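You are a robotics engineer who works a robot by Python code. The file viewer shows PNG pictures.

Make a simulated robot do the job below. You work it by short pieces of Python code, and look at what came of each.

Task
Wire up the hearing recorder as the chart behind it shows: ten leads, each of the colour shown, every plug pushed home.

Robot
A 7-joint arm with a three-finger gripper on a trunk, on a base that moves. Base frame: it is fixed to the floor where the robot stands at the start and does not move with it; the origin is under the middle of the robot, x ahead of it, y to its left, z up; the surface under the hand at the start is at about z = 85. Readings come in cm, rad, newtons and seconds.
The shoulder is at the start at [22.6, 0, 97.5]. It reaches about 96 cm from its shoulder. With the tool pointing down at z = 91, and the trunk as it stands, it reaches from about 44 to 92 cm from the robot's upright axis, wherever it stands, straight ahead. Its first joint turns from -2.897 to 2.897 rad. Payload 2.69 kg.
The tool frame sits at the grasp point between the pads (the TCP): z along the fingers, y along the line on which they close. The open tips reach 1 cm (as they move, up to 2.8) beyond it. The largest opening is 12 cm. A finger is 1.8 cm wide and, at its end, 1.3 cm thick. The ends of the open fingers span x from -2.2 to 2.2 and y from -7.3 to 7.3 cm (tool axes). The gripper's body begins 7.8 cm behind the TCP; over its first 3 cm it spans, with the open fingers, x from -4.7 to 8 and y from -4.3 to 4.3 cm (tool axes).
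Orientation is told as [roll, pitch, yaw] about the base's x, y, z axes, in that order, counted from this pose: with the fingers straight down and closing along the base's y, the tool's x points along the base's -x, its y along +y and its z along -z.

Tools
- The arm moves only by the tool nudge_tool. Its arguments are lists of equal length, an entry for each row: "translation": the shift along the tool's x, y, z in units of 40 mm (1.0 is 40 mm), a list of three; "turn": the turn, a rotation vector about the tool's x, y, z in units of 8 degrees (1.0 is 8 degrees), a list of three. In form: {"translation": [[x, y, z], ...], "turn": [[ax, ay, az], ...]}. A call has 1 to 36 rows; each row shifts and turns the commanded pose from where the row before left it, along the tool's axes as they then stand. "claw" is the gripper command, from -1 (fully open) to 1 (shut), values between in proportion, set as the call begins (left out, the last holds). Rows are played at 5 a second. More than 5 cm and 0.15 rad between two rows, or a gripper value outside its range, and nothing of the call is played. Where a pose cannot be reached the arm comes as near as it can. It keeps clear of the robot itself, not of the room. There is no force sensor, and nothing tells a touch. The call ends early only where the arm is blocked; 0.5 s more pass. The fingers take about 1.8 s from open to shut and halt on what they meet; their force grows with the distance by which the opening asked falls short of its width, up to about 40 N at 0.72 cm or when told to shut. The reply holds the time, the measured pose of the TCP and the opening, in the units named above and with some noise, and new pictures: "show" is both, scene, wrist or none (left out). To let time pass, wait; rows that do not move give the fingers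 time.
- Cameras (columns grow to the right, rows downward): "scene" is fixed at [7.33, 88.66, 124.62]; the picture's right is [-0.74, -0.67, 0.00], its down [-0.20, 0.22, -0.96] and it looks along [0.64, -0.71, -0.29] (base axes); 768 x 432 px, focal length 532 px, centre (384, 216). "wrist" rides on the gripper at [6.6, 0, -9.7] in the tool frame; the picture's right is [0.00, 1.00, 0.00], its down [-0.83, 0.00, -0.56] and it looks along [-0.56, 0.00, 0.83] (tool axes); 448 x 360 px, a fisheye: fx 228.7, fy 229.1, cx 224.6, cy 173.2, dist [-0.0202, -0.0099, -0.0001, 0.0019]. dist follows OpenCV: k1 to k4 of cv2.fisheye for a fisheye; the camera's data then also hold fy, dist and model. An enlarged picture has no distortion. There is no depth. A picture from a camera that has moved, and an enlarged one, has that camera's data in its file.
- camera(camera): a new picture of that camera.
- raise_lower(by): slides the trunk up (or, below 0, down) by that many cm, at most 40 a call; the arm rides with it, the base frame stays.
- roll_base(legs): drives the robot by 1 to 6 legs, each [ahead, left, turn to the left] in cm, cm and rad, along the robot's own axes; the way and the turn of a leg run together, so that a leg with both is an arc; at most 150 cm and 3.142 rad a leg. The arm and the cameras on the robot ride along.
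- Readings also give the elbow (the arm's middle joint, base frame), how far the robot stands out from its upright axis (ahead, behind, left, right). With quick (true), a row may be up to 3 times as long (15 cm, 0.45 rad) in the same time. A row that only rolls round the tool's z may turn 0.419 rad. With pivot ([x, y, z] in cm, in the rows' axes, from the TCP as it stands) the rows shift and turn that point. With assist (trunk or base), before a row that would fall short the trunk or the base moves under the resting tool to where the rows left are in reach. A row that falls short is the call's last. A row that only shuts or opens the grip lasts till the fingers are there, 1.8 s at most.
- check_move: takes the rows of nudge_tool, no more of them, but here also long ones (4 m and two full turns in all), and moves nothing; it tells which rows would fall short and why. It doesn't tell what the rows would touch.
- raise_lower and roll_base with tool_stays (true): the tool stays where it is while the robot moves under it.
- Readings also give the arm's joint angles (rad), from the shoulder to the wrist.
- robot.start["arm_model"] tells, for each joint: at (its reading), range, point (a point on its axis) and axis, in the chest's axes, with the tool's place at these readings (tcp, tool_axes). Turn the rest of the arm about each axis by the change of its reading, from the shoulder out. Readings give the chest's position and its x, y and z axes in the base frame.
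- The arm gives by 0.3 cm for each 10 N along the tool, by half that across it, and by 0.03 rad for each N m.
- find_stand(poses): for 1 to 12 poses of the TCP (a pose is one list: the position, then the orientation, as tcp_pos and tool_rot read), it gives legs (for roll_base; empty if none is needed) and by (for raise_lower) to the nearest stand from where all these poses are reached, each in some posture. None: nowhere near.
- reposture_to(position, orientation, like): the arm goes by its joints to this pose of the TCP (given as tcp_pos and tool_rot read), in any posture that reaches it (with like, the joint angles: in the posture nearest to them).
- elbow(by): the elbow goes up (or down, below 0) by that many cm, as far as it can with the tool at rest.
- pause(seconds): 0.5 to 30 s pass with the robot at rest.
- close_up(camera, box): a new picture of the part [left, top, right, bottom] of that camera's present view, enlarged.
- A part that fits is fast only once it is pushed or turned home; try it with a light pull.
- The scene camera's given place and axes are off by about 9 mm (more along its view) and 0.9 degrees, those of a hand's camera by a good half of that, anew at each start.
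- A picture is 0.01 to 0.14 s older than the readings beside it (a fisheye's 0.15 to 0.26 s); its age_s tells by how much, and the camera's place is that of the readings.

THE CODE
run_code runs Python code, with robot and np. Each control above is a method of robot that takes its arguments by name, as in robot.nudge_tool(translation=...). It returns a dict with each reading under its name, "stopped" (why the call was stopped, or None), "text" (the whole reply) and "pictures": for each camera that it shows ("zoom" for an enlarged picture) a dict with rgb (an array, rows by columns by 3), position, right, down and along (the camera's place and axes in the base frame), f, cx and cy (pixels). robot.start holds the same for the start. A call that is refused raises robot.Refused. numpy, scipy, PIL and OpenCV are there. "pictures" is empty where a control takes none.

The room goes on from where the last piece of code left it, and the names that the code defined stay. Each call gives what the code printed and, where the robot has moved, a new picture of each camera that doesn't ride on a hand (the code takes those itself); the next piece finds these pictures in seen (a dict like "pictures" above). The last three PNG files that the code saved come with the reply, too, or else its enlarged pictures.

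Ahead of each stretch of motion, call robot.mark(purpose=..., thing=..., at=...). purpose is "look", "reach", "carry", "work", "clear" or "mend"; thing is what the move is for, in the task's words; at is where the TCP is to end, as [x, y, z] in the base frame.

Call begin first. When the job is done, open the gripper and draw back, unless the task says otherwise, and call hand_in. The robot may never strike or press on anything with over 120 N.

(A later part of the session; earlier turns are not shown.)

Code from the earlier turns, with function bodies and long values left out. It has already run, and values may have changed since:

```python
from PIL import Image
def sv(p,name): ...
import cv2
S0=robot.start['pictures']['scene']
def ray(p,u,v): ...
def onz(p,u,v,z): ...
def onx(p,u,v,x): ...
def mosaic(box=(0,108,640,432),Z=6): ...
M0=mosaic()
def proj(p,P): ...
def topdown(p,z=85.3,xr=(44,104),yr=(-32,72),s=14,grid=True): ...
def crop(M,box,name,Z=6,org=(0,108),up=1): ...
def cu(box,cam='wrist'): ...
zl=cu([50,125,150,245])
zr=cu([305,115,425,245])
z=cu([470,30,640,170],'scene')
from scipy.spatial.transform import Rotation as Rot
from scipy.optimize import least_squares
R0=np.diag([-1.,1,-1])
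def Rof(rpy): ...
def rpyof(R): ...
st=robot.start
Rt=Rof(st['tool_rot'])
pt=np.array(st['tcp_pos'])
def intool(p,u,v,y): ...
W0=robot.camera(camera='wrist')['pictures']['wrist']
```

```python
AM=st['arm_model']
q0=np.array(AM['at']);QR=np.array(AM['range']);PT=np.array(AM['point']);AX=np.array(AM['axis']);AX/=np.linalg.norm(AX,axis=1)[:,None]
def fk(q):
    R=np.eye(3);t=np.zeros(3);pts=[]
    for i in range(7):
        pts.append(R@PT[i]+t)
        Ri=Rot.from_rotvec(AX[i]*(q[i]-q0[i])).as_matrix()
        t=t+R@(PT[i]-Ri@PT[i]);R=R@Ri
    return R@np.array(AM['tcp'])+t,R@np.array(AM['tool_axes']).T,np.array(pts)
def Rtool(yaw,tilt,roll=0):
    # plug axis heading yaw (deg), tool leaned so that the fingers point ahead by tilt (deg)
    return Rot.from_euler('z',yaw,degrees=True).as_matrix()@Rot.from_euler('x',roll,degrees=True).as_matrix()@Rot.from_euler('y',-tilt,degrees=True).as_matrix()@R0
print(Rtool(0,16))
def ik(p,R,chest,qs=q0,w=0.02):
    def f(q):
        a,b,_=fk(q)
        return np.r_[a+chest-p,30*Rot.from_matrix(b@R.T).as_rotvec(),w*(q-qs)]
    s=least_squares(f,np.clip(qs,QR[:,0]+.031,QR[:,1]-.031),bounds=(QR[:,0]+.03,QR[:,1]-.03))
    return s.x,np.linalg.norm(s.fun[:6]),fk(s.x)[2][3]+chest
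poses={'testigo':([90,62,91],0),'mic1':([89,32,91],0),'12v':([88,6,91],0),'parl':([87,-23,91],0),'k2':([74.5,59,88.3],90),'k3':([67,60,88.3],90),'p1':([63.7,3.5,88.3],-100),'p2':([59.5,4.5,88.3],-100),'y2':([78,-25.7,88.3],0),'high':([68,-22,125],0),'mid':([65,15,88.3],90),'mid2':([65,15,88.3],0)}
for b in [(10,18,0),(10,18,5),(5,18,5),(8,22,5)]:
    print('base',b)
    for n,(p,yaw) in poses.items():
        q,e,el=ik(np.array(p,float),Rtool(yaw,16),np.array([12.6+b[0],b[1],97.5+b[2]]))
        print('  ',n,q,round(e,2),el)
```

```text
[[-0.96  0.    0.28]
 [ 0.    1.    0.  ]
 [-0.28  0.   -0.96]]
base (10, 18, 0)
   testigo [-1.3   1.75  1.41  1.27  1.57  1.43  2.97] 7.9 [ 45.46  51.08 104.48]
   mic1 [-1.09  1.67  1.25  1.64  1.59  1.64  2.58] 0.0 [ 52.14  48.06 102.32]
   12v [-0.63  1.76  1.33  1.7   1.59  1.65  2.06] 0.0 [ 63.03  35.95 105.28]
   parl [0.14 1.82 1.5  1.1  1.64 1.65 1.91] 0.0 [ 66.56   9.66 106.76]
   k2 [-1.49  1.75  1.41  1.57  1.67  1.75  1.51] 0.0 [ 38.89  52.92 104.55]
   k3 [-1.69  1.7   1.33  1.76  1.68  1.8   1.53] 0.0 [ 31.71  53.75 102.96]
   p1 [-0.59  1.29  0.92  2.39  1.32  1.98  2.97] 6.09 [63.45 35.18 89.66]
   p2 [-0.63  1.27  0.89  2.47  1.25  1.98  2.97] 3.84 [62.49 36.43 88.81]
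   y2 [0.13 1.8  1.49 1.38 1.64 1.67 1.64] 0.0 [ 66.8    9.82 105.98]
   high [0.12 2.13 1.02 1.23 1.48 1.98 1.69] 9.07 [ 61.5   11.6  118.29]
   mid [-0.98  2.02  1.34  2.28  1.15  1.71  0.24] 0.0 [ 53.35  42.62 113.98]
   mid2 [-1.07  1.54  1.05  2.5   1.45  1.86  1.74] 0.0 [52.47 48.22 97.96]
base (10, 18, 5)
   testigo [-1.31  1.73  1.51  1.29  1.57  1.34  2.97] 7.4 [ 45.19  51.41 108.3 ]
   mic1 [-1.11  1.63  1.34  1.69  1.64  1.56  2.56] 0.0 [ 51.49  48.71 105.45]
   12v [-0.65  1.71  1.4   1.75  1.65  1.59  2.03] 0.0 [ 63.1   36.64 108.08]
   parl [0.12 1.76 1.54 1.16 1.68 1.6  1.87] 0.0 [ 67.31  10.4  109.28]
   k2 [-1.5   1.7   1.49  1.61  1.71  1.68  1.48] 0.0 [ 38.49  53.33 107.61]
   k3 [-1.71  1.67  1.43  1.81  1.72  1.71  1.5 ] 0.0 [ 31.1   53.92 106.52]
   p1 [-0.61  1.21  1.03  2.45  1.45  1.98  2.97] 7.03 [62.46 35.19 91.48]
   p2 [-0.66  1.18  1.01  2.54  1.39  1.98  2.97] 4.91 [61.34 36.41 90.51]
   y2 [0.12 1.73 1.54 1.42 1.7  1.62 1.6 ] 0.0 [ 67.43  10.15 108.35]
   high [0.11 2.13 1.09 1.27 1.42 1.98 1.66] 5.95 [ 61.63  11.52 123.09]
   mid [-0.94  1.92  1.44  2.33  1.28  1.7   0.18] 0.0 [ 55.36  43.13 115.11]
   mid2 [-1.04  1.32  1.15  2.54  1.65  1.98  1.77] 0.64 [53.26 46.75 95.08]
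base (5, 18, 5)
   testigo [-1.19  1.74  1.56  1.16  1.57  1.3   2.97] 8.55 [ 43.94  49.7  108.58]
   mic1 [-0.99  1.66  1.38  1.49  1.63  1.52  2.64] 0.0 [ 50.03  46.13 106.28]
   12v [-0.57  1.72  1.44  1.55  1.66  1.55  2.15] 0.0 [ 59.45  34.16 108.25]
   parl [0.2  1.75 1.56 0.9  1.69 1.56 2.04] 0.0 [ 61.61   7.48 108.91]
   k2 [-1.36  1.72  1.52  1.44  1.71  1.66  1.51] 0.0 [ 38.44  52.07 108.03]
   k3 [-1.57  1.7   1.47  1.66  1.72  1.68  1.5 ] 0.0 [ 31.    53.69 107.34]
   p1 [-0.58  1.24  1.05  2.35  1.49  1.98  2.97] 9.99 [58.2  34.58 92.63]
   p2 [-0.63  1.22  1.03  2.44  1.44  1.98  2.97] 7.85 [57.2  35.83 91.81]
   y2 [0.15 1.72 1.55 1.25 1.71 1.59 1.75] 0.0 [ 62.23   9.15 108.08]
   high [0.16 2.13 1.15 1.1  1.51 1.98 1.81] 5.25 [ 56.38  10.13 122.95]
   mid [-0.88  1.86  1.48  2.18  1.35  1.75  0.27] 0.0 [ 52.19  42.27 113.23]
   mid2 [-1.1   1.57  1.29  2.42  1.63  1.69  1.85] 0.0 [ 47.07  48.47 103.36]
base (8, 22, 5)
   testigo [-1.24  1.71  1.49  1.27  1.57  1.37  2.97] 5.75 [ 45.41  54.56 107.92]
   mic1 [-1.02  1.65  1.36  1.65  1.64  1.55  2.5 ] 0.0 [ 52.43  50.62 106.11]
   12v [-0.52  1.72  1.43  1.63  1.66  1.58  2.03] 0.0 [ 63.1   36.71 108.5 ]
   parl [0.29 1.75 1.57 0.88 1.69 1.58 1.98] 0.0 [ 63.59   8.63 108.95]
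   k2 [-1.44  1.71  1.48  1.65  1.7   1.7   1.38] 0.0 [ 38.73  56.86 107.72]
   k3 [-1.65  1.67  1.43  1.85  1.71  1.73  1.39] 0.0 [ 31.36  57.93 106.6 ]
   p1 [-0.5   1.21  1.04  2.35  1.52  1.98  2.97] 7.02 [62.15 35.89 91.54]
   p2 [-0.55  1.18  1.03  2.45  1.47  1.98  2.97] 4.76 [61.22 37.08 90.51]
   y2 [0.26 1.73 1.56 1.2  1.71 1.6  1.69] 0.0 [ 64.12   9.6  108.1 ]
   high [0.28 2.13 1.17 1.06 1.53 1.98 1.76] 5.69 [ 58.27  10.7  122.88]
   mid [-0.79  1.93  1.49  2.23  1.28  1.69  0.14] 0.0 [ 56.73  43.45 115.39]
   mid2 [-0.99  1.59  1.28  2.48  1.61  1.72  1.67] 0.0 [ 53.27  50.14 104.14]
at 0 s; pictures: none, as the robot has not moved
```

```python
qf=np.array([-0.6,1.85,1.45,1.7,1.6-np.pi,-1.65,2.0-np.pi])
poses['p1']=([63.7,3.5,88.3],-107);poses['p2']=([59.5,4.5,88.3],-110);poses['disco']=([88,-9,98],0);poses['g1']=([83,52,88.3],0)
for b in [(10,18,5),(8,16,5),(6,18,5)]:
    print('base',b)
    for n,(p,yaw) in poses.items():
        q,e,el=ik(np.array(p,float),Rtool(yaw,16),np.array([12.6+b[0],b[1],97.5+b[2]]),qf)
        print('  ',n,q,round(e,2),el)
r=robot.check_move(translation=[[0,0,0]],turn=[[0,0,12]]); print(r['text'])
r=robot.check_move(translation=[[0,0,0]],turn=[[0,0,-12]]); print(r['text'])
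```

```text
base (10, 18, 5)
   testigo [-1.15  1.66  1.37  0.88 -1.58 -1.51  0.26] 0.0 [ 50.46  49.23 106.34]
   mic1 [-1.12  1.68  1.38  1.69 -1.55 -1.51 -0.58] 0.0 [ 51.14  48.74 106.96]
   12v [-0.65  1.76  1.44  1.75 -1.53 -1.54 -1.11] 0.0 [ 62.77  36.68 109.55]
   parl [ 0.12  1.76  1.54  1.16 -1.47 -1.59 -1.27] 0.0 [ 67.28  10.42 109.47]
   k2 [-1.51  1.74  1.52  1.61 -1.47 -1.64 -1.67] 0.0 [ 38.38  53.14 108.87]
   k3 [-1.72  1.73  1.48  1.81 -1.47 -1.65 -1.65] 0.0 [ 30.9   53.64 108.45]
   p1 [-0.85  1.41  1.23  2.33 -1.8  -1.67  0.38] 0.0 [58.59 42.76 98.  ]
   p2 [-0.89  1.38  1.2   2.45 -1.84 -1.7   0.35] 0.0 [57.48 43.63 96.79]
   y2 [ 0.12  1.75  1.55  1.42 -1.46 -1.61 -1.54] 0.0 [ 67.35  10.18 108.83]
   high [ 0.11  2.13  1.09  1.27 -1.72 -1.98 -1.48] 5.95 [ 61.63  11.53 123.09]
   mid [-0.96  2.12  1.52  2.33 -1.95 -1.5  -2.9 ] 0.0 [ 53.06  40.99 121.51]
   mid2 [-1.16  1.63  1.26  2.54 -1.6  -1.65 -1.38] 0.64 [ 50.17  49.48 105.56]
   disco [-0.25  1.87  1.43  1.44 -1.59 -1.65 -1.2 ] 0.0 [ 66.66  23.22 113.51]
   g1 [-1.43  1.59  1.38  1.56 -1.56 -1.49 -0.13] 0.0 [ 41.02  53.15 104.  ]
base (8, 16, 5)
   testigo [-1.01  1.68  1.38  0.58 -1.59 -1.51  0.41] 0.0 [ 52.64  44.32 107.03]
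   mic1 [-1.1   1.68  1.39  1.59 -1.55 -1.5  -0.5 ] 0.0 [ 49.94  46.25 106.94]
   12v [-0.67  1.75  1.44  1.69 -1.52 -1.53 -1.04] 0.0 [ 60.53  35.15 109.29]
   parl [ 0.08  1.76  1.54  1.15 -1.47 -1.58 -1.22] 0.0 [ 65.55   9.67 109.37]
   k2 [-1.45  1.74  1.54  1.49 -1.46 -1.63 -1.6 ] 0.0 [ 38.43  50.76 108.73]
   k3 [-1.66  1.73  1.5   1.7  -1.46 -1.63 -1.6 ] 0.0 [ 30.94  51.66 108.54]
   p1 [-0.9   1.4   1.23  2.28 -1.8  -1.69  0.46] 0.0 [55.49 41.8  97.64]
   p2 [-0.94  1.36  1.2   2.4  -1.83 -1.73  0.44] 0.0 [54.1  42.79 96.29]
   y2 [ 0.07  1.74  1.55  1.43 -1.46 -1.59 -1.5 ] 0.0 [ 65.71   9.95 108.78]
   high [ 0.06  2.13  1.09  1.27 -1.72 -1.98 -1.44] 5.63 [ 59.93  11.18 123.11]
   mid [-1.    2.07  1.53  2.29 -1.9  -1.54 -2.83] 0.0 [ 50.69  40.5  119.96]
   mid2 [-1.23  1.65  1.29  2.51 -1.58 -1.6  -1.29] 0.0 [ 45.84  48.58 106.35]
   disco [-0.28  1.86  1.43  1.4  -1.58 -1.64 -1.14] 0.0 [ 64.59  22.12 113.25]
   g1 [-1.38  1.6   1.39  1.43 -1.56 -1.48 -0.06] 0.0 [ 40.99  50.61 104.21]
base (6, 18, 5)
   testigo [-0.95  1.68  1.39  0.55 -1.58 -1.5   0.39] 0.0 [ 52.25  44.97 107.17]
   mic1 [-1.03  1.69  1.41  1.53 -1.54 -1.5  -0.52] 0.0 [ 50.09  46.72 107.22]
   12v [-0.59  1.75  1.46  1.59 -1.52 -1.53 -1.02] 0.0 [ 59.95  34.73 109.28]
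   parl [ 0.18  1.75  1.55  0.96 -1.46 -1.57 -1.14] 0.0 [ 62.82   8.22 108.99]
   k2 [-1.39  1.74  1.54  1.48 -1.46 -1.64 -1.64] 0.0 [ 38.38  52.25 108.81]
   k3 [-1.61  1.74  1.5   1.69 -1.47 -1.64 -1.65] 0.0 [ 30.88  53.56 108.73]
   p1 [-0.83  1.43  1.25  2.2  -1.78 -1.67  0.47] 0.0 [55.29 42.09 98.53]
   p2 [-0.87  1.39  1.22  2.33 -1.81 -1.7   0.44] 0.0 [54.   43.24 97.37]
   y2 [ 0.14  1.73  1.56  1.29 -1.45 -1.59 -1.43] 0.0 [ 63.25   9.44 108.41]
   high [ 0.15  2.13  1.14  1.14 -1.65 -1.98 -1.36] 5.39 [ 57.46  10.5  122.98]
   mid [-0.9   2.06  1.56  2.21 -1.9  -1.56 -2.84] 0.0 [ 50.98  40.73 119.55]
   mid2 [-1.14  1.68  1.32  2.44 -1.56 -1.58 -1.32] 0.0 [ 46.68  48.98 107.16]
   disco [-0.19  1.85  1.45  1.27 -1.56 -1.64 -1.09] 0.0 [ 63.08  21.18 112.97]
   g1 [-1.32  1.61  1.4   1.41 -1.55 -1.47 -0.1 ] 0.0 [ 40.91  51.96 104.48]
would fall short: row 1 (row 1: joint 6, 7 at its end (1 is at the shoulder); short by 0.1 cm and 0.244 rad; another posture of the arm reaches the last pose; with assist the robot looks for a place from which the rows are in reach)
every row is in reach
at 0 s; pictures: scene
```

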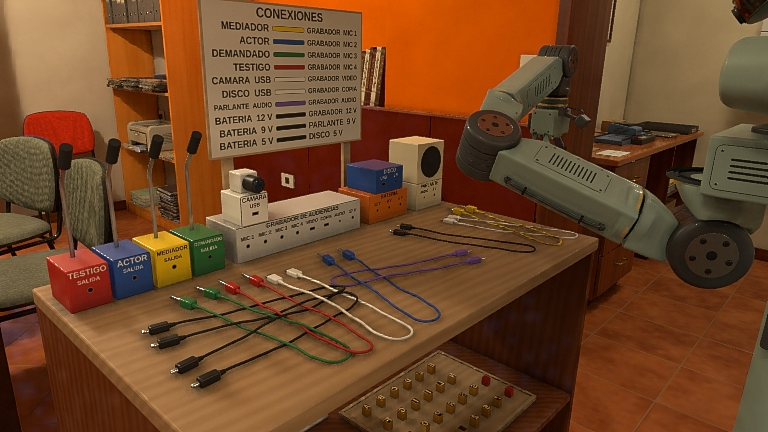

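```python
import pickle
VIEWS={}; LAST={'r':robot.start}
def show(r):
    LAST['r']=r
    print('t',r['time_s'],'stop',r['stopped'],'tcp',r['tcp_pos'],'rot',r['tool_rot'],'w',r['width'],'q',r['joint angles'],'el',r['elbow'],'base',r['robot x, y, heading'],'chest',r['chest position'])
def wmosaic(box=(64,20,384,270),T=112,F=800):
    # undistorted mosaic of the wrist camera, focal F
    l,t,r_,b=box; tiles=[]
    nx=int(np.ceil((r_-l)/(T-10)));ny=int(np.ceil((b-t)/(T-10)))
    for y in (np.linspace(t,b-T,ny) if ny>1 else [(t+b-T)/2]):
        for x in (np.linspace(l,r_-T,nx) if nx>1 else [(l+r_-T)/2]):
            tiles.append(cu([x,y,x+T,y+T]))
    ext=np.array([[-p['cx']/p['f'],-p['cy']/p['f'],(p['rgb'].shape[1]-p['cx'])/p['f'],(p['rgb'].shape[0]-p['cy'])/p['f']] for p in tiles])
    x0,y0=ext[:,:2].min(0);x1,y1=ext[:,2:].max(0)
    W=int((x1-x0)*F);H=int((y1-y0)*F);cx=-x0*F;cy=-y0*F
    img=np.zeros((H,W,3),np.uint8);best=np.full((H,W),-1.)
    U,V=np.meshgrid(np.arange(W),np.arange(H))
    for p in tiles:
        u=((U-cx)/F*p['f']+p['cx']).astype(np.float32);v=((V-cy)/F*p['f']+p['cy']).astype(np.float32)
        h,w=p['rgb'].shape[:2]
        m=np.minimum(np.minimum(u,w-1-u),np.minimum(v,h-1-v))
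        a=cv2.remap(p['rgb'],u,v,cv2.INTER_CUBIC)
        k=(m>best)&(m>=0); img[k]=a[k];best[k]=m[k]
    q=dict(tiles[0]);q.update(rgb=img,f=F,cx=cx,cy=cy);return q
def view(name,box=(44,10,404,275),T=112,F=700):
    w=robot.camera(camera='wrist')['pictures']['wrist']
    m=wmosaic(box,T,F) if box else None
    r=LAST['r']
    VIEWS[name]=dict(w=w,m=m,r={k:v for k,v in r.items() if k!='pictures'})
    return VIEWS[name]
v=view('start'); sv(v['m'],'a.png'); print(v['m']['rgb'].shape)
robot.mark(purpose='reach',thing='black lead in front of the battery',at=[68.5,-4.2,105])
show(robot.raise_lower(by=5))
show(robot.roll_base(legs=[[9,18,0]]))
v=view('s1'); sv(v['m'],'b.png')
```

```text
(1456, 2039, 3)
t 1.2 stop None tcp [59.55, -22.07, 104.94] rot [0.001, 0.0, -0.002] w 12.01 q [-0.419, 1.868, 1.108, 1.801, 1.15, 1.925, 1.613] el [54.99, 11.05, 114.76] base [0.18, -0.15, -0.0] chest [12.54, 0.13, 102.63]
t 3.5 stop None tcp [68.54, -4.24, 105.04] rot [0.001, 0.0, -0.004] w 12.01 q [-0.419, 1.869, 1.108, 1.799, 1.15, 1.927, 1.613] el [64.22, 28.68, 114.5] base [8.88, 17.94, -0.003] chest [21.54, 18.02, 102.62]
at 4 s; pictures: scene
```

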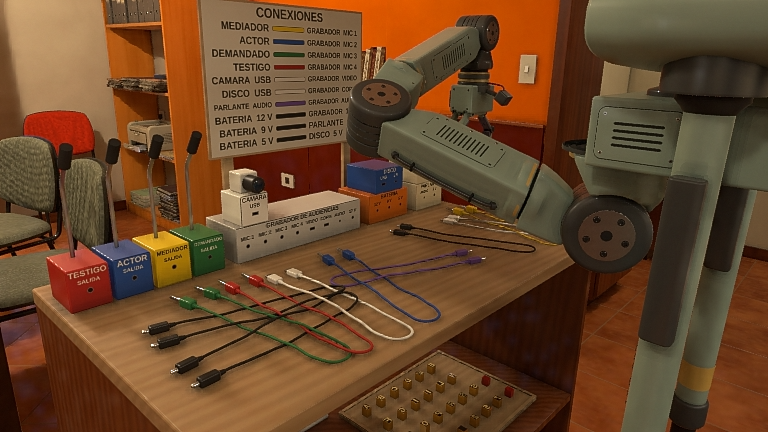

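View /workdir/runs/start0/b.png

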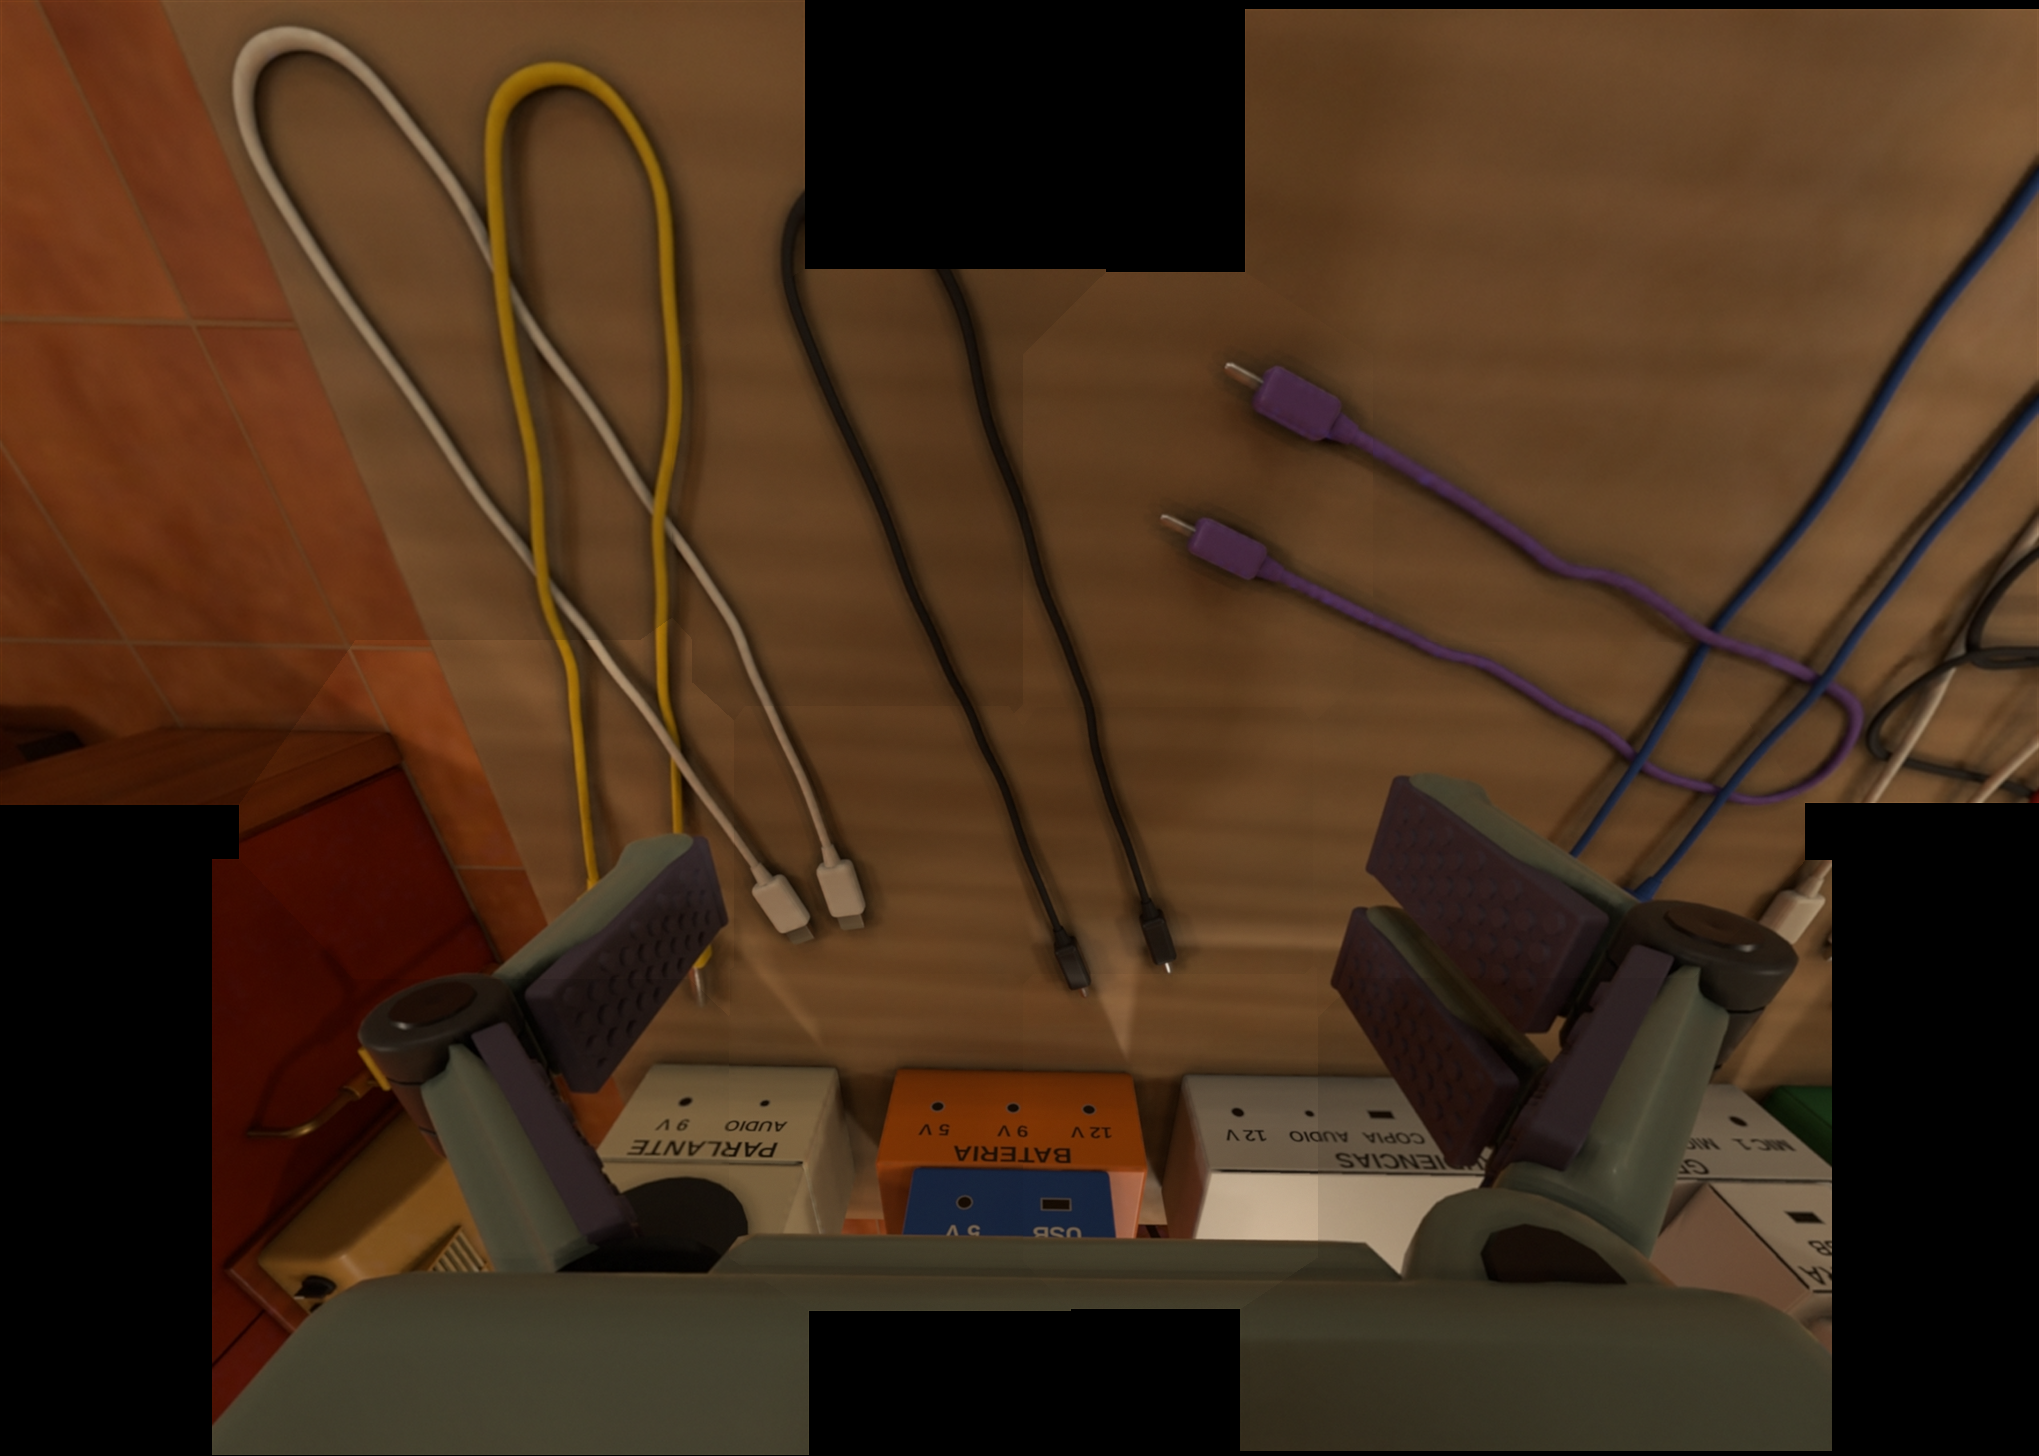

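```python
CH=np.array([21.55,18.0,102.6])
qn=np.array(LAST['r']['joint angles'])
pg=np.array([70,-1,102.]);Rg=Rtool(5,16)
qg,e,el=ik(pg,Rg,CH,np.array([-0.55,1.87,1.35,2.1,1.4-np.pi,-1.75,1.6-np.pi]));print(qg,e,el,rpyof(Rg))
for s in np.linspace(0,1,11):
    a,b,pts=fk(qn+(qg-qn)*s); print(round(s,1),a+CH,pts[3]+CH,pts[5]+CH)
```

```text
[-0.59  1.94  1.16  2.05 -1.81 -1.76 -1.62] 2.964826403715621e-06 [ 60.88  33.67 116.84] [ 0.   -0.28  0.09]
0.0 [ 68.5   -4.15 105.07] [ 63.85  28.93 114.68] [ 68.5   -4.14 128.61]
0.1 [ 61.7  -11.92 107.08] [ 63.59  29.43 114.9 ] [ 67.99  -3.89 128.29]
0.2 [ 56.17 -18.11 113.23] [ 63.33  29.93 115.11] [ 67.48  -3.64 127.95]
0.3 [ 54.46 -22.38 121.55] [ 63.05  30.42 115.33] [ 66.98  -3.39 127.59]
0.4 [ 57.51 -24.83 129.02] [ 62.77  30.9  115.55] [ 66.48  -3.14 127.22]
0.5 [ 64.29 -25.61 132.73] [ 62.47  31.38 115.76] [ 65.98  -2.88 126.83]
0.6 [ 72.18 -24.71 131.08] [ 62.17  31.85 115.98] [ 65.49  -2.63 126.42]
0.7 [ 78.07 -21.88 124.49] [ 61.86  32.32 116.19] [ 64.99  -2.37 125.99]
0.8 [ 79.68 -16.87 115.27] [ 61.54  32.78 116.41] [ 64.51  -2.1  125.55]
0.9 [ 76.49  -9.71 106.75] [ 61.22  33.23 116.62] [ 64.02  -1.83 125.1 ]
1.0 [ 70.  -1. 102.] [ 60.88  33.67 116.84] [ 63.54  -1.56 124.63]
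at 4 s; pictures: none, as the robot has not moved
```

```python
robot.mark(purpose='reach',thing='black lead in front of the battery',at=list(map(float,pg)))
try:
    show(robot.reposture_to(position=list(map(float,pg)),orientation=list(map(float,rpyof(Rg))),like=list(map(float,qg))))
    print(LAST['r']['text'])
except robot.Refused as e: print('refused',e)
```

```text
t 9.8 stop None tcp [70.06, -0.96, 101.97] rot [-0.002, -0.282, 0.086] w 12.01 q [-0.581, 1.915, 1.141, 2.049, -1.794, -1.787, -1.625] el [61.19, 33.33, 116.09] base [8.9, 17.97, -0.003] chest [21.69, 18.13, 102.62]
time_s: 9.8
tcp_pos: [70.06, -0.96, 101.97]
tool_rot: [-0.002, -0.282, 0.086]
width: 12.01
joint angles: [-0.581, 1.915, 1.141, 2.049, -1.794, -1.787, -1.625]
elbow: [61.19, 33.33, 116.09]
trunk travel left (down, up): [-60.3, 1.0]
robot x, y, heading: [8.9, 17.97, -0.003]
stands out: [63.2, 30.6, 30.6, 30.6]
chest position: [21.69, 18.13, 102.62]
chest axes: [[1.0, -0.0009, 0.0], [0.0009, 1.0, 0.0], [0.0, 0.0, 1.0]]
at 10 s; pictures: scene
```

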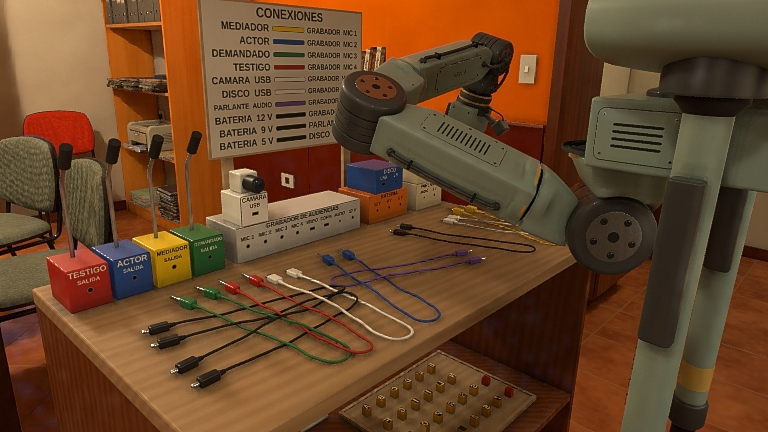

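```python
v=view('s2',box=(60,70,390,275),T=90,F=800); sv(v['m'],'a.png'); print(v['m']['rgb'].shape)
```

```text
(1071, 1602, 3)
at 10 s; pictures: a.png
```

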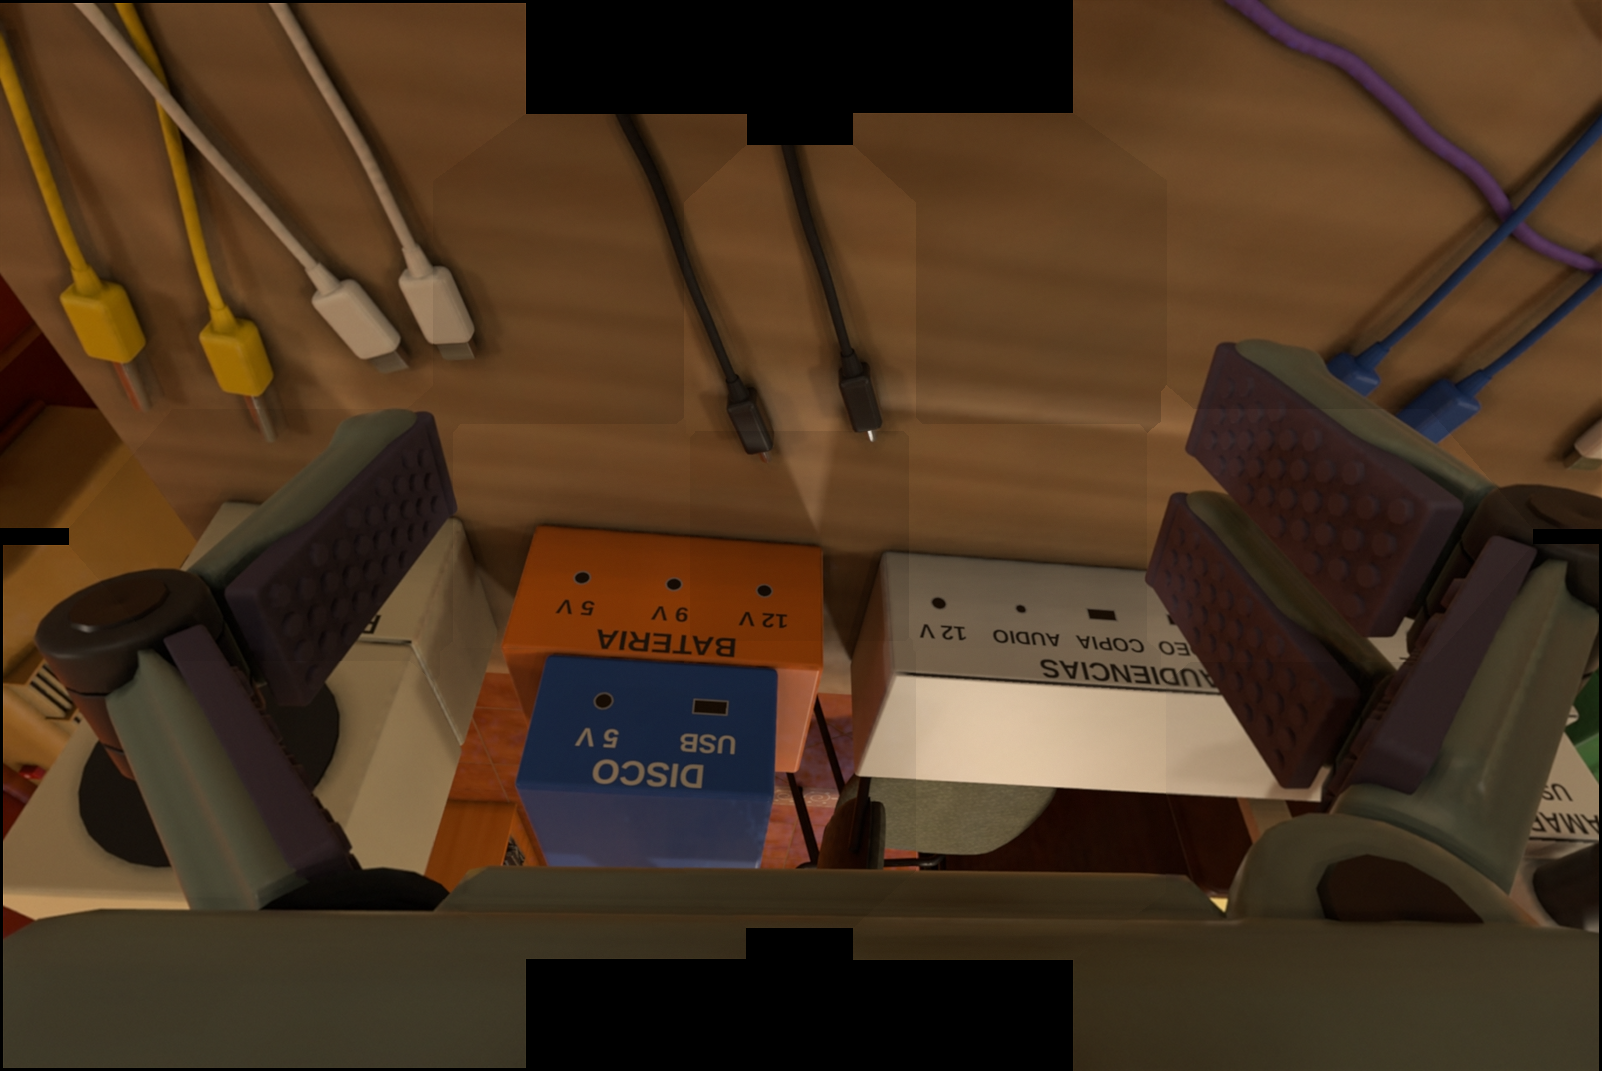

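```python
np.set_printoptions(precision=3,suppress=True,linewidth=170)
def camR(p): return np.c_[p['right'],p['down'],p['along']]
def orth(R):
    U,_,V=np.linalg.svd(R);return U@V
for n,v in VIEWS.items():
    Rt=Rof(v['r']['tool_rot']);pt=np.array(v['r']['tcp_pos'])
    Rc=Rt.T@orth(camR(v['w']))
    print(n,Rt.T@(v['w']['position']-pt),Rc[:,2]*100,Rc[:,0]*100,np.degrees(np.arctan2(-Rc[0,2],Rc[2,2])),v['w']['position'],v['m']['position'])
def blob(img,u,v,rad):
    # centre of a dark socket near (u,v)
    u0,v0=int(round(u)),int(round(v));r=int(rad)
    a=img[max(v0-r,0):v0+r+1,max(u0-r,0):u0+r+1].astype(float).max(2)
    a=cv2.GaussianBlur(a,(0,0),0.7)
    ou,ov=max(u0-r,0),max(v0-r,0)
    c=a[v0-ov-2:v0-ov+3,u0-ou-2:u0-ou+3];lo=np.median(c);hi=np.percentile(a,75)
    th=lo+0.45*(hi-lo)
    n,lab=cv2.connectedComponents((a<th).astype(np.uint8))
    k=lab[v0-ov,u0-ou]
    if k==0: return None
    m=cv2.dilate((lab==k).astype(np.uint8),np.ones((3,3)))>0
    w=np.clip((lo+0.65*(hi-lo)-a)/(0.4*(hi-lo)),0,1)*m
    Y,X=np.mgrid[:a.shape[0],:a.shape[1]]
    return np.array([(w*X).sum()/w.sum()+ou,(w*Y).sum()/w.sum()+ov,w.sum()])
OBS=[]  # (view, name, normalised camera coords, sigma)
def nrm(p,u,v): return np.array([(u-p['cx'])/p['f'],(v-p['cy'])/p['f']])
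def addobs(vn,p,d,off=(0,0),sock=True,rad=22,sig=1.):
    for n,(u,v) in d.items():
        u+=off[0];v+=off[1]
        if sock:
            b=blob(p['rgb'],u,v,rad); 
            print(vn,n,b-[u,v,0]); u,v=b[:2]
        OBS.append((vn,n,nrm(p,u,v),sig/p['f']))
addobs('scene',M0,dict(MIC1=(199,397),MIC2=(302,369),MIC3=(401,341),MIC4=(494,315),VIDEO=(584,291),COPIA=(668,267),AUDIO=(749,245),R12=(826,223),B12=(974,183),B9=(1045,163),B5=(1112,145),PA=(1255,105),P9=(1316,88),DU=(1012,25),D5=(1085,8),CAM=(242,201)),(1290,432),rad=26,sig=0.7)
addobs('scene',M0,dict(TES=(362,1092),ACT=(627,1018),MED=(865,953),DEM=(1079,893)),(180,0),rad=28,sig=0.7)
addobs('s1',VIEWS['s1']['m'],dict(P9=(685,1101),PA=(765,1103),B5=(937,1106),B9=(1013,1108),B12=(1089,1109),R12=(1237,1112),AUDIO=(1309,1113),COPIA=(1380,1114),MIC1=(1738,1121),D5=(964,1202),DU=(1055,1204),CAM=(1803,1217)),sig=0.4)
addobs('s2',VIEWS['s2']['m'],dict(B5=(582,578),B9=(674,584),B12=(764,591),R12=(938,603),AUDIO=(1021,608),COPIA=(1102,614),D5=(603,701),DU=(710,707)),rad=25,sig=0.4)
sv(VIEWS['start']['m'],'a.png')
```

```text
start [ 6.48  -0.063 -9.6  ] [-55.688   0.238  83.059] [ 0.504 99.999  0.052] 33.84055081661596 [ 52.91 -22.25 109.59] [ 52.91 -22.25 109.59]
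s1 [ 6.779 -0.188 -9.6  ] [-55.657   0.334  83.079] [ 0.892 99.996  0.195] 33.81941898591131 [ 61.76  -4.41 114.64] [ 61.76  -4.41 114.64]
s2 [ 6.581 -0.024 -9.746] [-55.594   0.446  83.121] [ 0.671 99.998 -0.088] 33.77611571194652 [ 61.06  -1.74 109.5 ] [ 61.06  -1.74 109.5 ]
scene MIC1 [ -0.433   0.425 347.404]
scene MIC2 [  0.603  -0.388 321.137]
scene MIC3 [  0.149   0.282 297.074]
scene MIC4 [  0.702   0.344 273.468]
scene VIDEO [ -0.29   -0.256 445.332]
scene COPIA [  0.257   0.307 415.304]
scene AUDIO [-0.078 -0.021 82.263]
scene R12 [ -0.218   0.629 159.943]
scene B12 [  0.57   -0.605 136.413]
scene B9 [ -0.196  -0.058 126.9  ]
scene B5 [ -0.077  -0.705 118.589]
scene PA [-0.266 -0.205 53.163]
scene P9 [-0.284 -0.123 99.091]
scene DU [ -0.46   -0.582 269.154]
scene D5 [ -0.63   -0.22  103.443]
scene CAM [  0.024  -0.243 642.321]
scene TES [  0.112  -0.19  650.762]
scene ACT [  0.513   0.164 513.944]
scene MED [  0.269  -0.737 494.778]
scene DEM [  0.495  -0.085 362.198]
s1 P9 [ 0.084  0.272 73.623]
s1 PA [-0.562 -0.201 42.172]
s1 B5 [ 0.192  0.002 75.401]
s1 B9 [-0.345 -0.575 76.359]
s1 B12 [-0.543  0.085 76.051]
s1 R12 [ 0.368 -0.2   75.915]
s1 AUDIO [ 0.026  0.112 36.852]
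s1 COPIA [  0.57    0.311 157.952]
s1 MIC1 [-0.376 -0.132 91.245]
s1 D5 [ 0.109 -0.155 91.906]
s1 DU [  0.457  -0.045 224.856]
s1 CAM [  1.04    0.075 269.309]
s2 B5 [ -0.264  -0.748 128.657]
s2 B9 [ -0.481  -0.283 125.292]
s2 B12 [ -0.052  -0.736 124.006]
s2 R12 [  0.391  -0.329 116.63 ]
s2 AUDIO [-0.516  0.449 53.793]
s2 COPIA [ -0.595   0.226 250.841]
s2 D5 [  0.09   -0.545 142.875]
s2 DU [ -0.138  -0.315 331.074]
at 10 s; pictures: none, as the robot has not moved
```

```python
addobs('scene',M0,dict(k5t=(60,249),k6t=(101,215),p1t=(554,366),p2t=(636,409),y1t=(395,107),y2t=(477,93),w3t=(361,182),w4t=(386,163)),(2280,492),sock=False,sig=3)
addobs('s1',VIEWS['s1']['m'],dict(p2t=(1226,366),p1t=(1161,517),k5t=(1168,972),k6t=(1085,994),y1t=(701,1004),w3t=(853,928),w4t=(803,940)),sock=False,sig=2)
addobs('s2',VIEWS['s2']['m'],dict(y2t=(141,409),y1t=(269,439),w4t=(397,370),w3t=(459,358),k6t=(767,459),k5t=(871,441)),sock=False,sig=2)
# box corners on the desk
addobs('scene',M0,dict(cRR=(868,286),cBL=(926,268),cBR=(1150,203),cPL=(1205,184),cPR=(1355,140),cRL=(141,503),cRLt=(128,296),cRRt=(868,114)),(1290,432),sock=False,sig=3)
addobs('s1',VIEWS['s1']['m'],dict(cRR=(1184,1075),cBL=(1132,1073),cBR=(899,1069),cPL=(837,1068),cPR=(655,1065),cRRt=(1201,1172)),sock=False,sig=2)
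addobs('s2',VIEWS['s2']['m'],dict(cRR=(883,551),cBL=(822,547),cBR=(538,527),cRRt=(895,673)),sock=False,sig=2)
PADS=[]
m=VIEWS['s2']['m']
for (u,v),y,x,k in [((433,414),-6,0.85,0),((457,511),-6,-0.85,0),((1217,345),6,2.15,0),((1187,450),6,0.45,0),((1171,496),6,-0.45,0),((1147,578),6,-2.15,0)]:
    PADS.append((nrm(m,u,v),np.array([x,y,0.]),k))
a0=np.radians(33.82)
RC0=np.array([[0,-np.cos(a0),-np.sin(a0)],[1,0,0],[0,-np.sin(a0),np.cos(a0)]]); PC0=np.array([6.6,0,-9.7])
def toolread(v):
    Rt=Rof(v['r']['tool_rot']); p1=np.array(v['r']['tcp_pos']); p2=v['w']['position']-Rt@np.array([6.6,-0.09,-9.65])
    return (p1+p2)/2,Rt
def rv(x): return Rot.from_rotvec(x).as_matrix()
LM={}
CAL=dict(pc=PC0.copy(),Rc=RC0.copy())
def BA(verbose=True,extra=None):
    vns=sorted({o[0] for o in OBS if o[0]!='scene'}); names=sorted({o[1] for o in OBS})
    T0={n:toolread(VIEWS[n]) for n in vns}
    Rs0=orth(camR(S0));ps0=np.array(S0['position'])
    def cams(x):
        Rc=RC0@rv(x[3:6]);pc=PC0+x[:3]
        C={'scene':(ps0+Rs0@x[6:9],Rs0@rv(x[9:12]))}
        for i,n in enumerate(vns):
            d=x[16+6*i:22+6*i];p=T0[n][0]+d[:3];R=rv(d[3:])@T0[n][1]
            C[n]=(p+R@pc,R@Rc)
        return C,pc,Rc
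    n0=16+6*len(vns);x=np.zeros(n0+3*len(names));x[12]=1;x[13]=85
    C,_,_=cams(x)
    for j,n in enumerate(names):
        if n in LM: x[n0+3*j:n0+3*j+3]=LM[n];continue
        A=np.zeros((3,3));b=np.zeros(3)
        for o in OBS:
            if o[1]==n:
                p,R=C[o[0]];d=R@np.r_[o[2],1];d/=np.linalg.norm(d);P=np.eye(3)-np.outer(d,d);A+=P;b+=P@p
        A[0,0]+=1e-3;b[0]+=1e-3*92
        x[n0+3*j:n0+3*j+3]=np.linalg.solve(A,b)
    idx={n:n0+3*j for j,n in enumerate(names)}
    def f(x):
        C,pc,Rc=cams(x);r=[]
        L={n:x[i:i+3] for n,i in idx.items()}
        for vn,n,uv,s in OBS:
            p,R=C[vn];c=R.T@(L[n]-p);r+=list((c[:2]/c[2]-uv)/s)
        for uv,P,k in PADS:
            c=Rc.T@(P+[0,0,x[12]]-pc);r+=list((c[:2]/c[2]-uv)/(4/800))
        r+=list(x[:3]/0.4)+list(x[3:6]/0.007)+list(x[6:9]/[.7,.7,1.5])+list(x[9:12]/0.012)+[(x[12]-1)/0.15,(x[13]-85)/0.5,x[14],x[15]]
        for i in range(len(vns)):
            d=x[16+6*i:22+6*i];r+=list(d[:3]/0.06)+list(d[3:]/0.0015)
        for n in names:
            if n[0]=='c' and n[-1]!='t': r.append((L[n][2]-x[13])/0.08)
            r.append((L[n][0]-90)/100)
        for grp in (['MIC1','MIC2','MIC3','MIC4','VIDEO','COPIA','AUDIO','R12'],['B12','B9','B5']):
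            for a,b,c in zip(grp,grp[1:],grp[2:]): r+=list((L[a]-2*L[b]+L[c])/[0.005,0.02,0.005])
            r.append((L[grp[0]][2]-L[grp[-1]][2])/0.005)
        r.append((L['PA'][2]-L['P9'][2])/0.005);r.append((L['DU'][2]-L['D5'][2])/0.005)
        for n in ['TES','ACT','MED','DEM']: r.append((L[n][2]-L['MIC1'][2])/0.02)
        r.append((L['cRL'][0]-L['cRLt'][0])/0.1);r.append((L['cRL'][1]-L['cRLt'][1])/0.1)
        if extra: r+=list(extra(L,x))
        return np.array(r)
    s=least_squares(f,x,loss='soft_l1',f_scale=2,x_scale='jac');x=s.x
    C,pc,Rc=cams(x)
    cov=np.linalg.inv(s.jac.T@s.jac);sd=np.sqrt(np.diag(cov))
    CAL.update(pc=pc,Rc=Rc,scene=C['scene'],ztab=x[13],tip=x[12],C=C)
    for n,i in idx.items(): LM[n]=x[i:i+3].copy()
    if verbose:
        print('cost',s.cost,len(s.fun));print('wrist d',x[:3],np.degrees(x[3:6]),'sd',sd[:3],np.degrees(sd[3:6]));print('scene d',x[6:9],np.degrees(x[9:12]));print('tip',x[12],'table',x[13],sd[13])
        for i,n in enumerate(vns): print(n,x[16+6*i:19+6*i],x[19+6*i:22+6*i]*1000)
        for n,i in idx.items(): print(n,x[i:i+3],sd[i:i+3])
        res=s.fun[:2*len(OBS)].reshape(-1,2)
        print([(o[0],o[1],np.round(r_,1)) for o,r_ in zip(OBS,res) if np.abs(r_).max()>2]);print('pads',s.fun[2*len(OBS):2*len(OBS)+2*len(PADS)])
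BA()
```

```text
cost 19.339246637593494 271
wrist d [-0.272 -0.189 -0.818] [-0.033 -0.099 -0.706] sd [0.073 0.051 0.147] [0.323 0.165 0.171]
scene d [-1.051  0.889  0.493] [ 0.457  0.53  -0.973]
tip 1.004213439183486 table 85.30662798856422 0.29044433136682374
s1 [0.033 0.043 0.003] [-0.359 -0.126  1.521]
s2 [-0.037 -0.049 -0.002] [ 0.304  0.186 -0.953]
ACT [91.762 56.545 88.311] [0.388 0.581 0.265]
AUDIO [91.222 11.195 88.31 ] [0.307 0.17  0.264]
B12 [91.099 -1.025 88.294] [0.308 0.1   0.265]
B5 [90.995 -9.381 88.294] [0.312 0.115 0.265]
B9 [91.047 -5.205 88.294] [0.309 0.1   0.265]
CAM [91.432 33.05  94.469] [0.319 0.363 0.225]
COPIA [91.266 15.167 88.31 ] [0.309 0.203 0.264]
D5 [91.001 -7.387 94.451] [0.305 0.105 0.224]
DEM [91.598 43.054 88.311] [0.357 0.456 0.265]
DU [91.06  -3.017 94.451] [0.302 0.097 0.224]
MED [91.681 49.799 88.311] [0.372 0.518 0.265]
MIC1 [91.489 35.025 88.311] [0.332 0.381 0.264]
MIC2 [91.445 31.053 88.311] [0.326 0.344 0.264]
MIC3 [91.4   27.081 88.311] [0.321 0.308 0.264]
MIC4 [91.356 23.11  88.31 ] [0.316 0.272 0.264]
P9 [ 90.855 -23.313  88.276] [0.334 0.229 0.27 ]
PA [ 90.907 -18.936  88.276] [0.328 0.19  0.27 ]
R12 [91.178  7.224 88.31 ] [0.306 0.14  0.264]
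TES [91.838 63.294 88.311] [0.407 0.644 0.265]
VIDEO [91.311 19.138 88.31 ] [0.312 0.237 0.264]
cBL [91.186  1.719 85.325] [0.332 0.13  0.294]
cBR [ 91.103 -12.008  85.301] [0.344 0.155 0.297]
cPL [ 90.998 -15.65   85.315] [0.354 0.201 0.297]
cPR [ 90.869 -26.353  85.312] [0.373 0.29  0.299]
cRL [91.601 37.28  85.307] [0.476 0.46  0.301]
cRLt [91.599 37.278 92.217] [0.482 0.463 0.281]
cRR [91.301  4.799 85.289] [0.331 0.143 0.294]
cRRt [91.439  4.745 92.129] [0.337 0.165 0.258]
k5t [83.583  2.895 85.721] [0.265 0.114 0.296]
k6t [85.128 -1.352 85.702] [0.283 0.105 0.3  ]
p1t [63.27   0.229 85.624] [0.132 0.104 0.316]
p2t [59.019  1.875 85.663] [0.134 0.117 0.323]
w3t [ 81.396 -13.488  85.238] [0.268 0.159 0.319]
w4t [ 82.08  -16.035  85.387] [0.279 0.185 0.321]
y1t [ 86.04  -22.226  85.778] [0.338 0.263 0.331]
y2t [ 84.906 -26.82   85.753] [0.372 0.368 0.355]
[('s1', 'cRRt', array([ 2.5, -0.5])), ('s2', 'cRRt', array([-2.2,  0.1]))]
pads [-0.053  0.632  0.083 -0.681  0.332  0.279 -0.168 -0.403  0.056  0.163 -0.352  0.142]
at 10 s; pictures: none, as the robot has not moved
```

```python
def calibrated(p,pose):
    q=dict(p);q['position']=pose[0];R=pose[1];q['right'],q['down'],q['along']=R[:,0],R[:,1],R[:,2];return q
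def campose(p,R): return p+R@CAL['pc'],R@CAL['Rc']
def getcam(vn,key='m'):
    if vn=='scene': return calibrated(M0,CAL['scene'])
    v=VIEWS[vn]
    pose=v.get('pose') or CAL['C'].get(vn) or campose(*toolread(v))
    return calibrated(v[key],pose)
DIM=dict(black=dict(L=3.0,W=1.3,H=1.4,r=0.25,a=0.275,l=1.2),jack=dict(L=2.8,W=2.0,H=1.6,r=0.3,a=0.32,l=2.5),usb=dict(L=2.8,W=1.9,H=1.2,r=0.25,a=0.6,b=0.225,l=1.0),purple=dict(L=2.8,W=1.8,H=1.4,r=0.3,a=0.175,l=1.4))
sph=np.array([[np.cos(a)*np.cos(b),np.sin(a)*np.cos(b),np.sin(b)] for a in np.linspace(0,2*np.pi,24,endpoint=False) for b in np.linspace(-np.pi/2,np.pi/2,13)])
def parts(d):
    r=d['r'];cs=np.array([[x,y,z] for x in (-d['L']+r,-r) for y in (-d['W']/2+r,d['W']/2-r) for z in (-d['H']/2+r,d['H']/2-r)])
    body=(cs[:,None]+r*sph[None]).reshape(-1,3)
    an=np.linspace(0,2*np.pi,32,endpoint=False);c,s_=np.cos(an),np.sin(an)
    ring=lambda x,a:np.c_[np.full(32,x),a*c,a*s_]
    if 'b' in d: pin=np.array([[x,y,z] for x in (0,d['l']) for y in (-d['a'],d['a']) for z in (-d['b'],d['b'])])
    else: pin=np.r_[ring(0,d['a']),ring(d['l']-d.get('ch',0.15),d['a']),ring(d['l'],d['a']*d.get('tp',0.6))]
    rel=np.r_[ring(-d['L'],d.get('ra',0.42)),ring(-d['L']-d.get('rl',1.0),d.get('rb',0.28))]
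    return dict(body=body,pin=pin,rel=rel)
def Rplug(yaw,pitch=0,roll=0): return Rot.from_euler('xyz',[roll,-pitch,yaw],degrees=True).as_matrix()
def overlay(cam,items,pad=25,size=520,pts=(),gain=1.6,box=None):
    # items: (dims,pos,R); returns crop with model outlines
    hulls=[]
    for d,pos,R in items:
        for k,P in parts(d).items():
            uv=proj(cam,P@R.T+pos).astype(np.float32);hulls.append(cv2.convexHull(uv)[:,0])
    A=np.vstack(hulls+[proj(cam,p) for p in pts]) if box is None else np.array(box,float).reshape(2,2)
    c=(A.min(0)+A.max(0))/2;h=(A.max(0)-A.min(0)).max()/2+pad;s=size/(2*h)
    Mx=np.array([[s,0,size/2-s*c[0]],[0,s,size/2-s*c[1]]])
    im=cv2.warpAffine(cam['rgb'],Mx,(size,size),flags=cv2.INTER_CUBIC)
    im=(255*(im/255.)**(1/gain)).astype(np.uint8)
    for hl in hulls:
        q=hl*s+Mx[:,2];q=np.r_[q,q[:1]];L=np.r_[0,np.cumsum(np.linalg.norm(np.diff(q,axis=0),axis=1))]
        for t in np.arange(0,L[-1],7):
            cv2.circle(im,(int(np.interp(t,L,q[:,0])*16),int(np.interp(t,L,q[:,1])*16)),14,(0,255,255),-1,cv2.LINE_AA,4)
    for p in pts:
        u=proj(cam,p)[0]*s+Mx[:,2];cv2.drawMarker(im,(int(round(u[0])),int(round(u[1]))),(255,0,255),cv2.MARKER_CROSS,9,1)
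    return im
def edgefit(cams,x0,model,prior,iters=(8,5,3,2,2),use=('body',),ret=False,mask=None):
    # model(x)->(dims,pos,R); fits the outlines to colour edges
    x=np.array(x0,float);labs=[]
    for c in cams:
        if 'lab' not in c:
            g=(255*(c['rgb']/255.)**0.7).astype(np.uint8)
            c['lab']=cv2.GaussianBlur(cv2.cvtColor(g,cv2.COLOR_RGB2LAB).astype(np.float32)*np.array([1,2,2],np.float32),(0,0),0.8)
    for rng in iters:
        d,pos,R=model(x);PP=parts(d);data=[]
        for ci,c in enumerate(cams):
            H={k:proj(c,P@R.T+pos).astype(np.float32) for k,P in PP.items()}
            HH={k:cv2.convexHull(u) for k,u in H.items()}
            z=np.linalg.norm(pos-c['position']);ppc=c['f']/z
            for k in use:
                ii=cv2.convexHull(H[k],returnPoints=False)[:,0];ii=np.r_[ii,ii[0]];q=H[k][ii]
                L=np.r_[0,np.cumsum(np.linalg.norm(np.diff(q,axis=0),axis=1))];cen=q.mean(0)
                for t in np.arange(0,L[-1],0.08*ppc):
                    j=min(np.searchsorted(L,t,'right')-1,len(L)-2);e=q[j+1]-q[j];le=np.linalg.norm(e)
                    if le<1e-6: continue
                    w=(t-L[j])/le;u=q[j]+w*e;n=np.array([e[1],-e[0]])/le
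                    if n@(u-cen)<0:n=-n
                    if any(cv2.pointPolygonTest(HH[o],(float(u[0]),float(u[1])),True)>-0.06*ppc for o in HH if o!=k): continue
                    if mask is not None and not mask(ci,k,u,n): continue
                    S=np.arange(-rng*ppc/30-1,rng*ppc/30+1.01,0.5)
                    pr=cv2.remap(c['lab'],(u[0]+S*n[0]).astype(np.float32)[None],(u[1]+S*n[1]).astype(np.float32)[None],cv2.INTER_LINEAR)[0]
                    g=np.linalg.norm(pr[2:]-pr[:-2],axis=1);S=S[1:-1]
                    m=int(np.argmax(g))
                    if m==0 or m==len(g)-1 or g[m]<2: continue
                    den=g[m-1]-2*g[m]+g[m+1];so=S[m]+(0.25*(g[m-1]-g[m+1])/den if den<0 else 0)
                    data.append((ci,k,ii[j],ii[j+1],w,n,u+so*n,min(g[m]/10,1.5)**0.5*30/ppc))
        def f(x):
            d,pos,R=model(x);PP=parts(d)
            U={(ci,k):proj(c,PP[k]@R.T+pos) for ci,c in enumerate(cams) for k in use}
            return np.r_[[wt*(n@((1-w)*U[ci,k][a]+w*U[ci,k][b]-tg)) for ci,k,a,b,w,n,tg,wt in data],(x-x0)/prior]
        s=least_squares(f,x,loss='cauchy',f_scale=0.7,max_nfev=15);x=s.x
    res=s.fun[:len(data)]
    if ret: return x,np.median(np.abs(res)),len(data)
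    return x
ZT=CAL['ztab']
cs=[getcam('scene'),getcam('s2'),getcam('s1')]
ims=[]
for tip,yaw in (('k5t',13),('k6t',13)):
    def model(x):
        d=dict(DIM['black'],L=x[3],W=x[4],H=x[5]);return d,np.array([x[0],x[1],x[6]+x[5]/2]),Rplug(x[2])
    p=LM[tip]-Rplug(yaw)[:,0]*1.2
    x=edgefit(cs,[p[0],p[1],yaw,3,1.3,1.4,ZT],model,np.array([1,1,10,.5,.5,.5,.2]),ret=True);print(x)
    ims.append(np.hstack([overlay(c,[model(x[0])],pad=10,size=420,gain=2) for c in cs]))
Image.fromarray(np.vstack(ims)).save('a.png')
```

```text
(array([82.581,  2.594, 21.944,  3.274,  1.192,  1.294, 85.133]), np.float64(0.36108058263143067), 222)
(array([84.268, -1.654, 21.188,  2.689,  1.235,  1.237, 85.147]), np.float64(0.257926572588523), 225)
at 10 s; pictures: a.png
```

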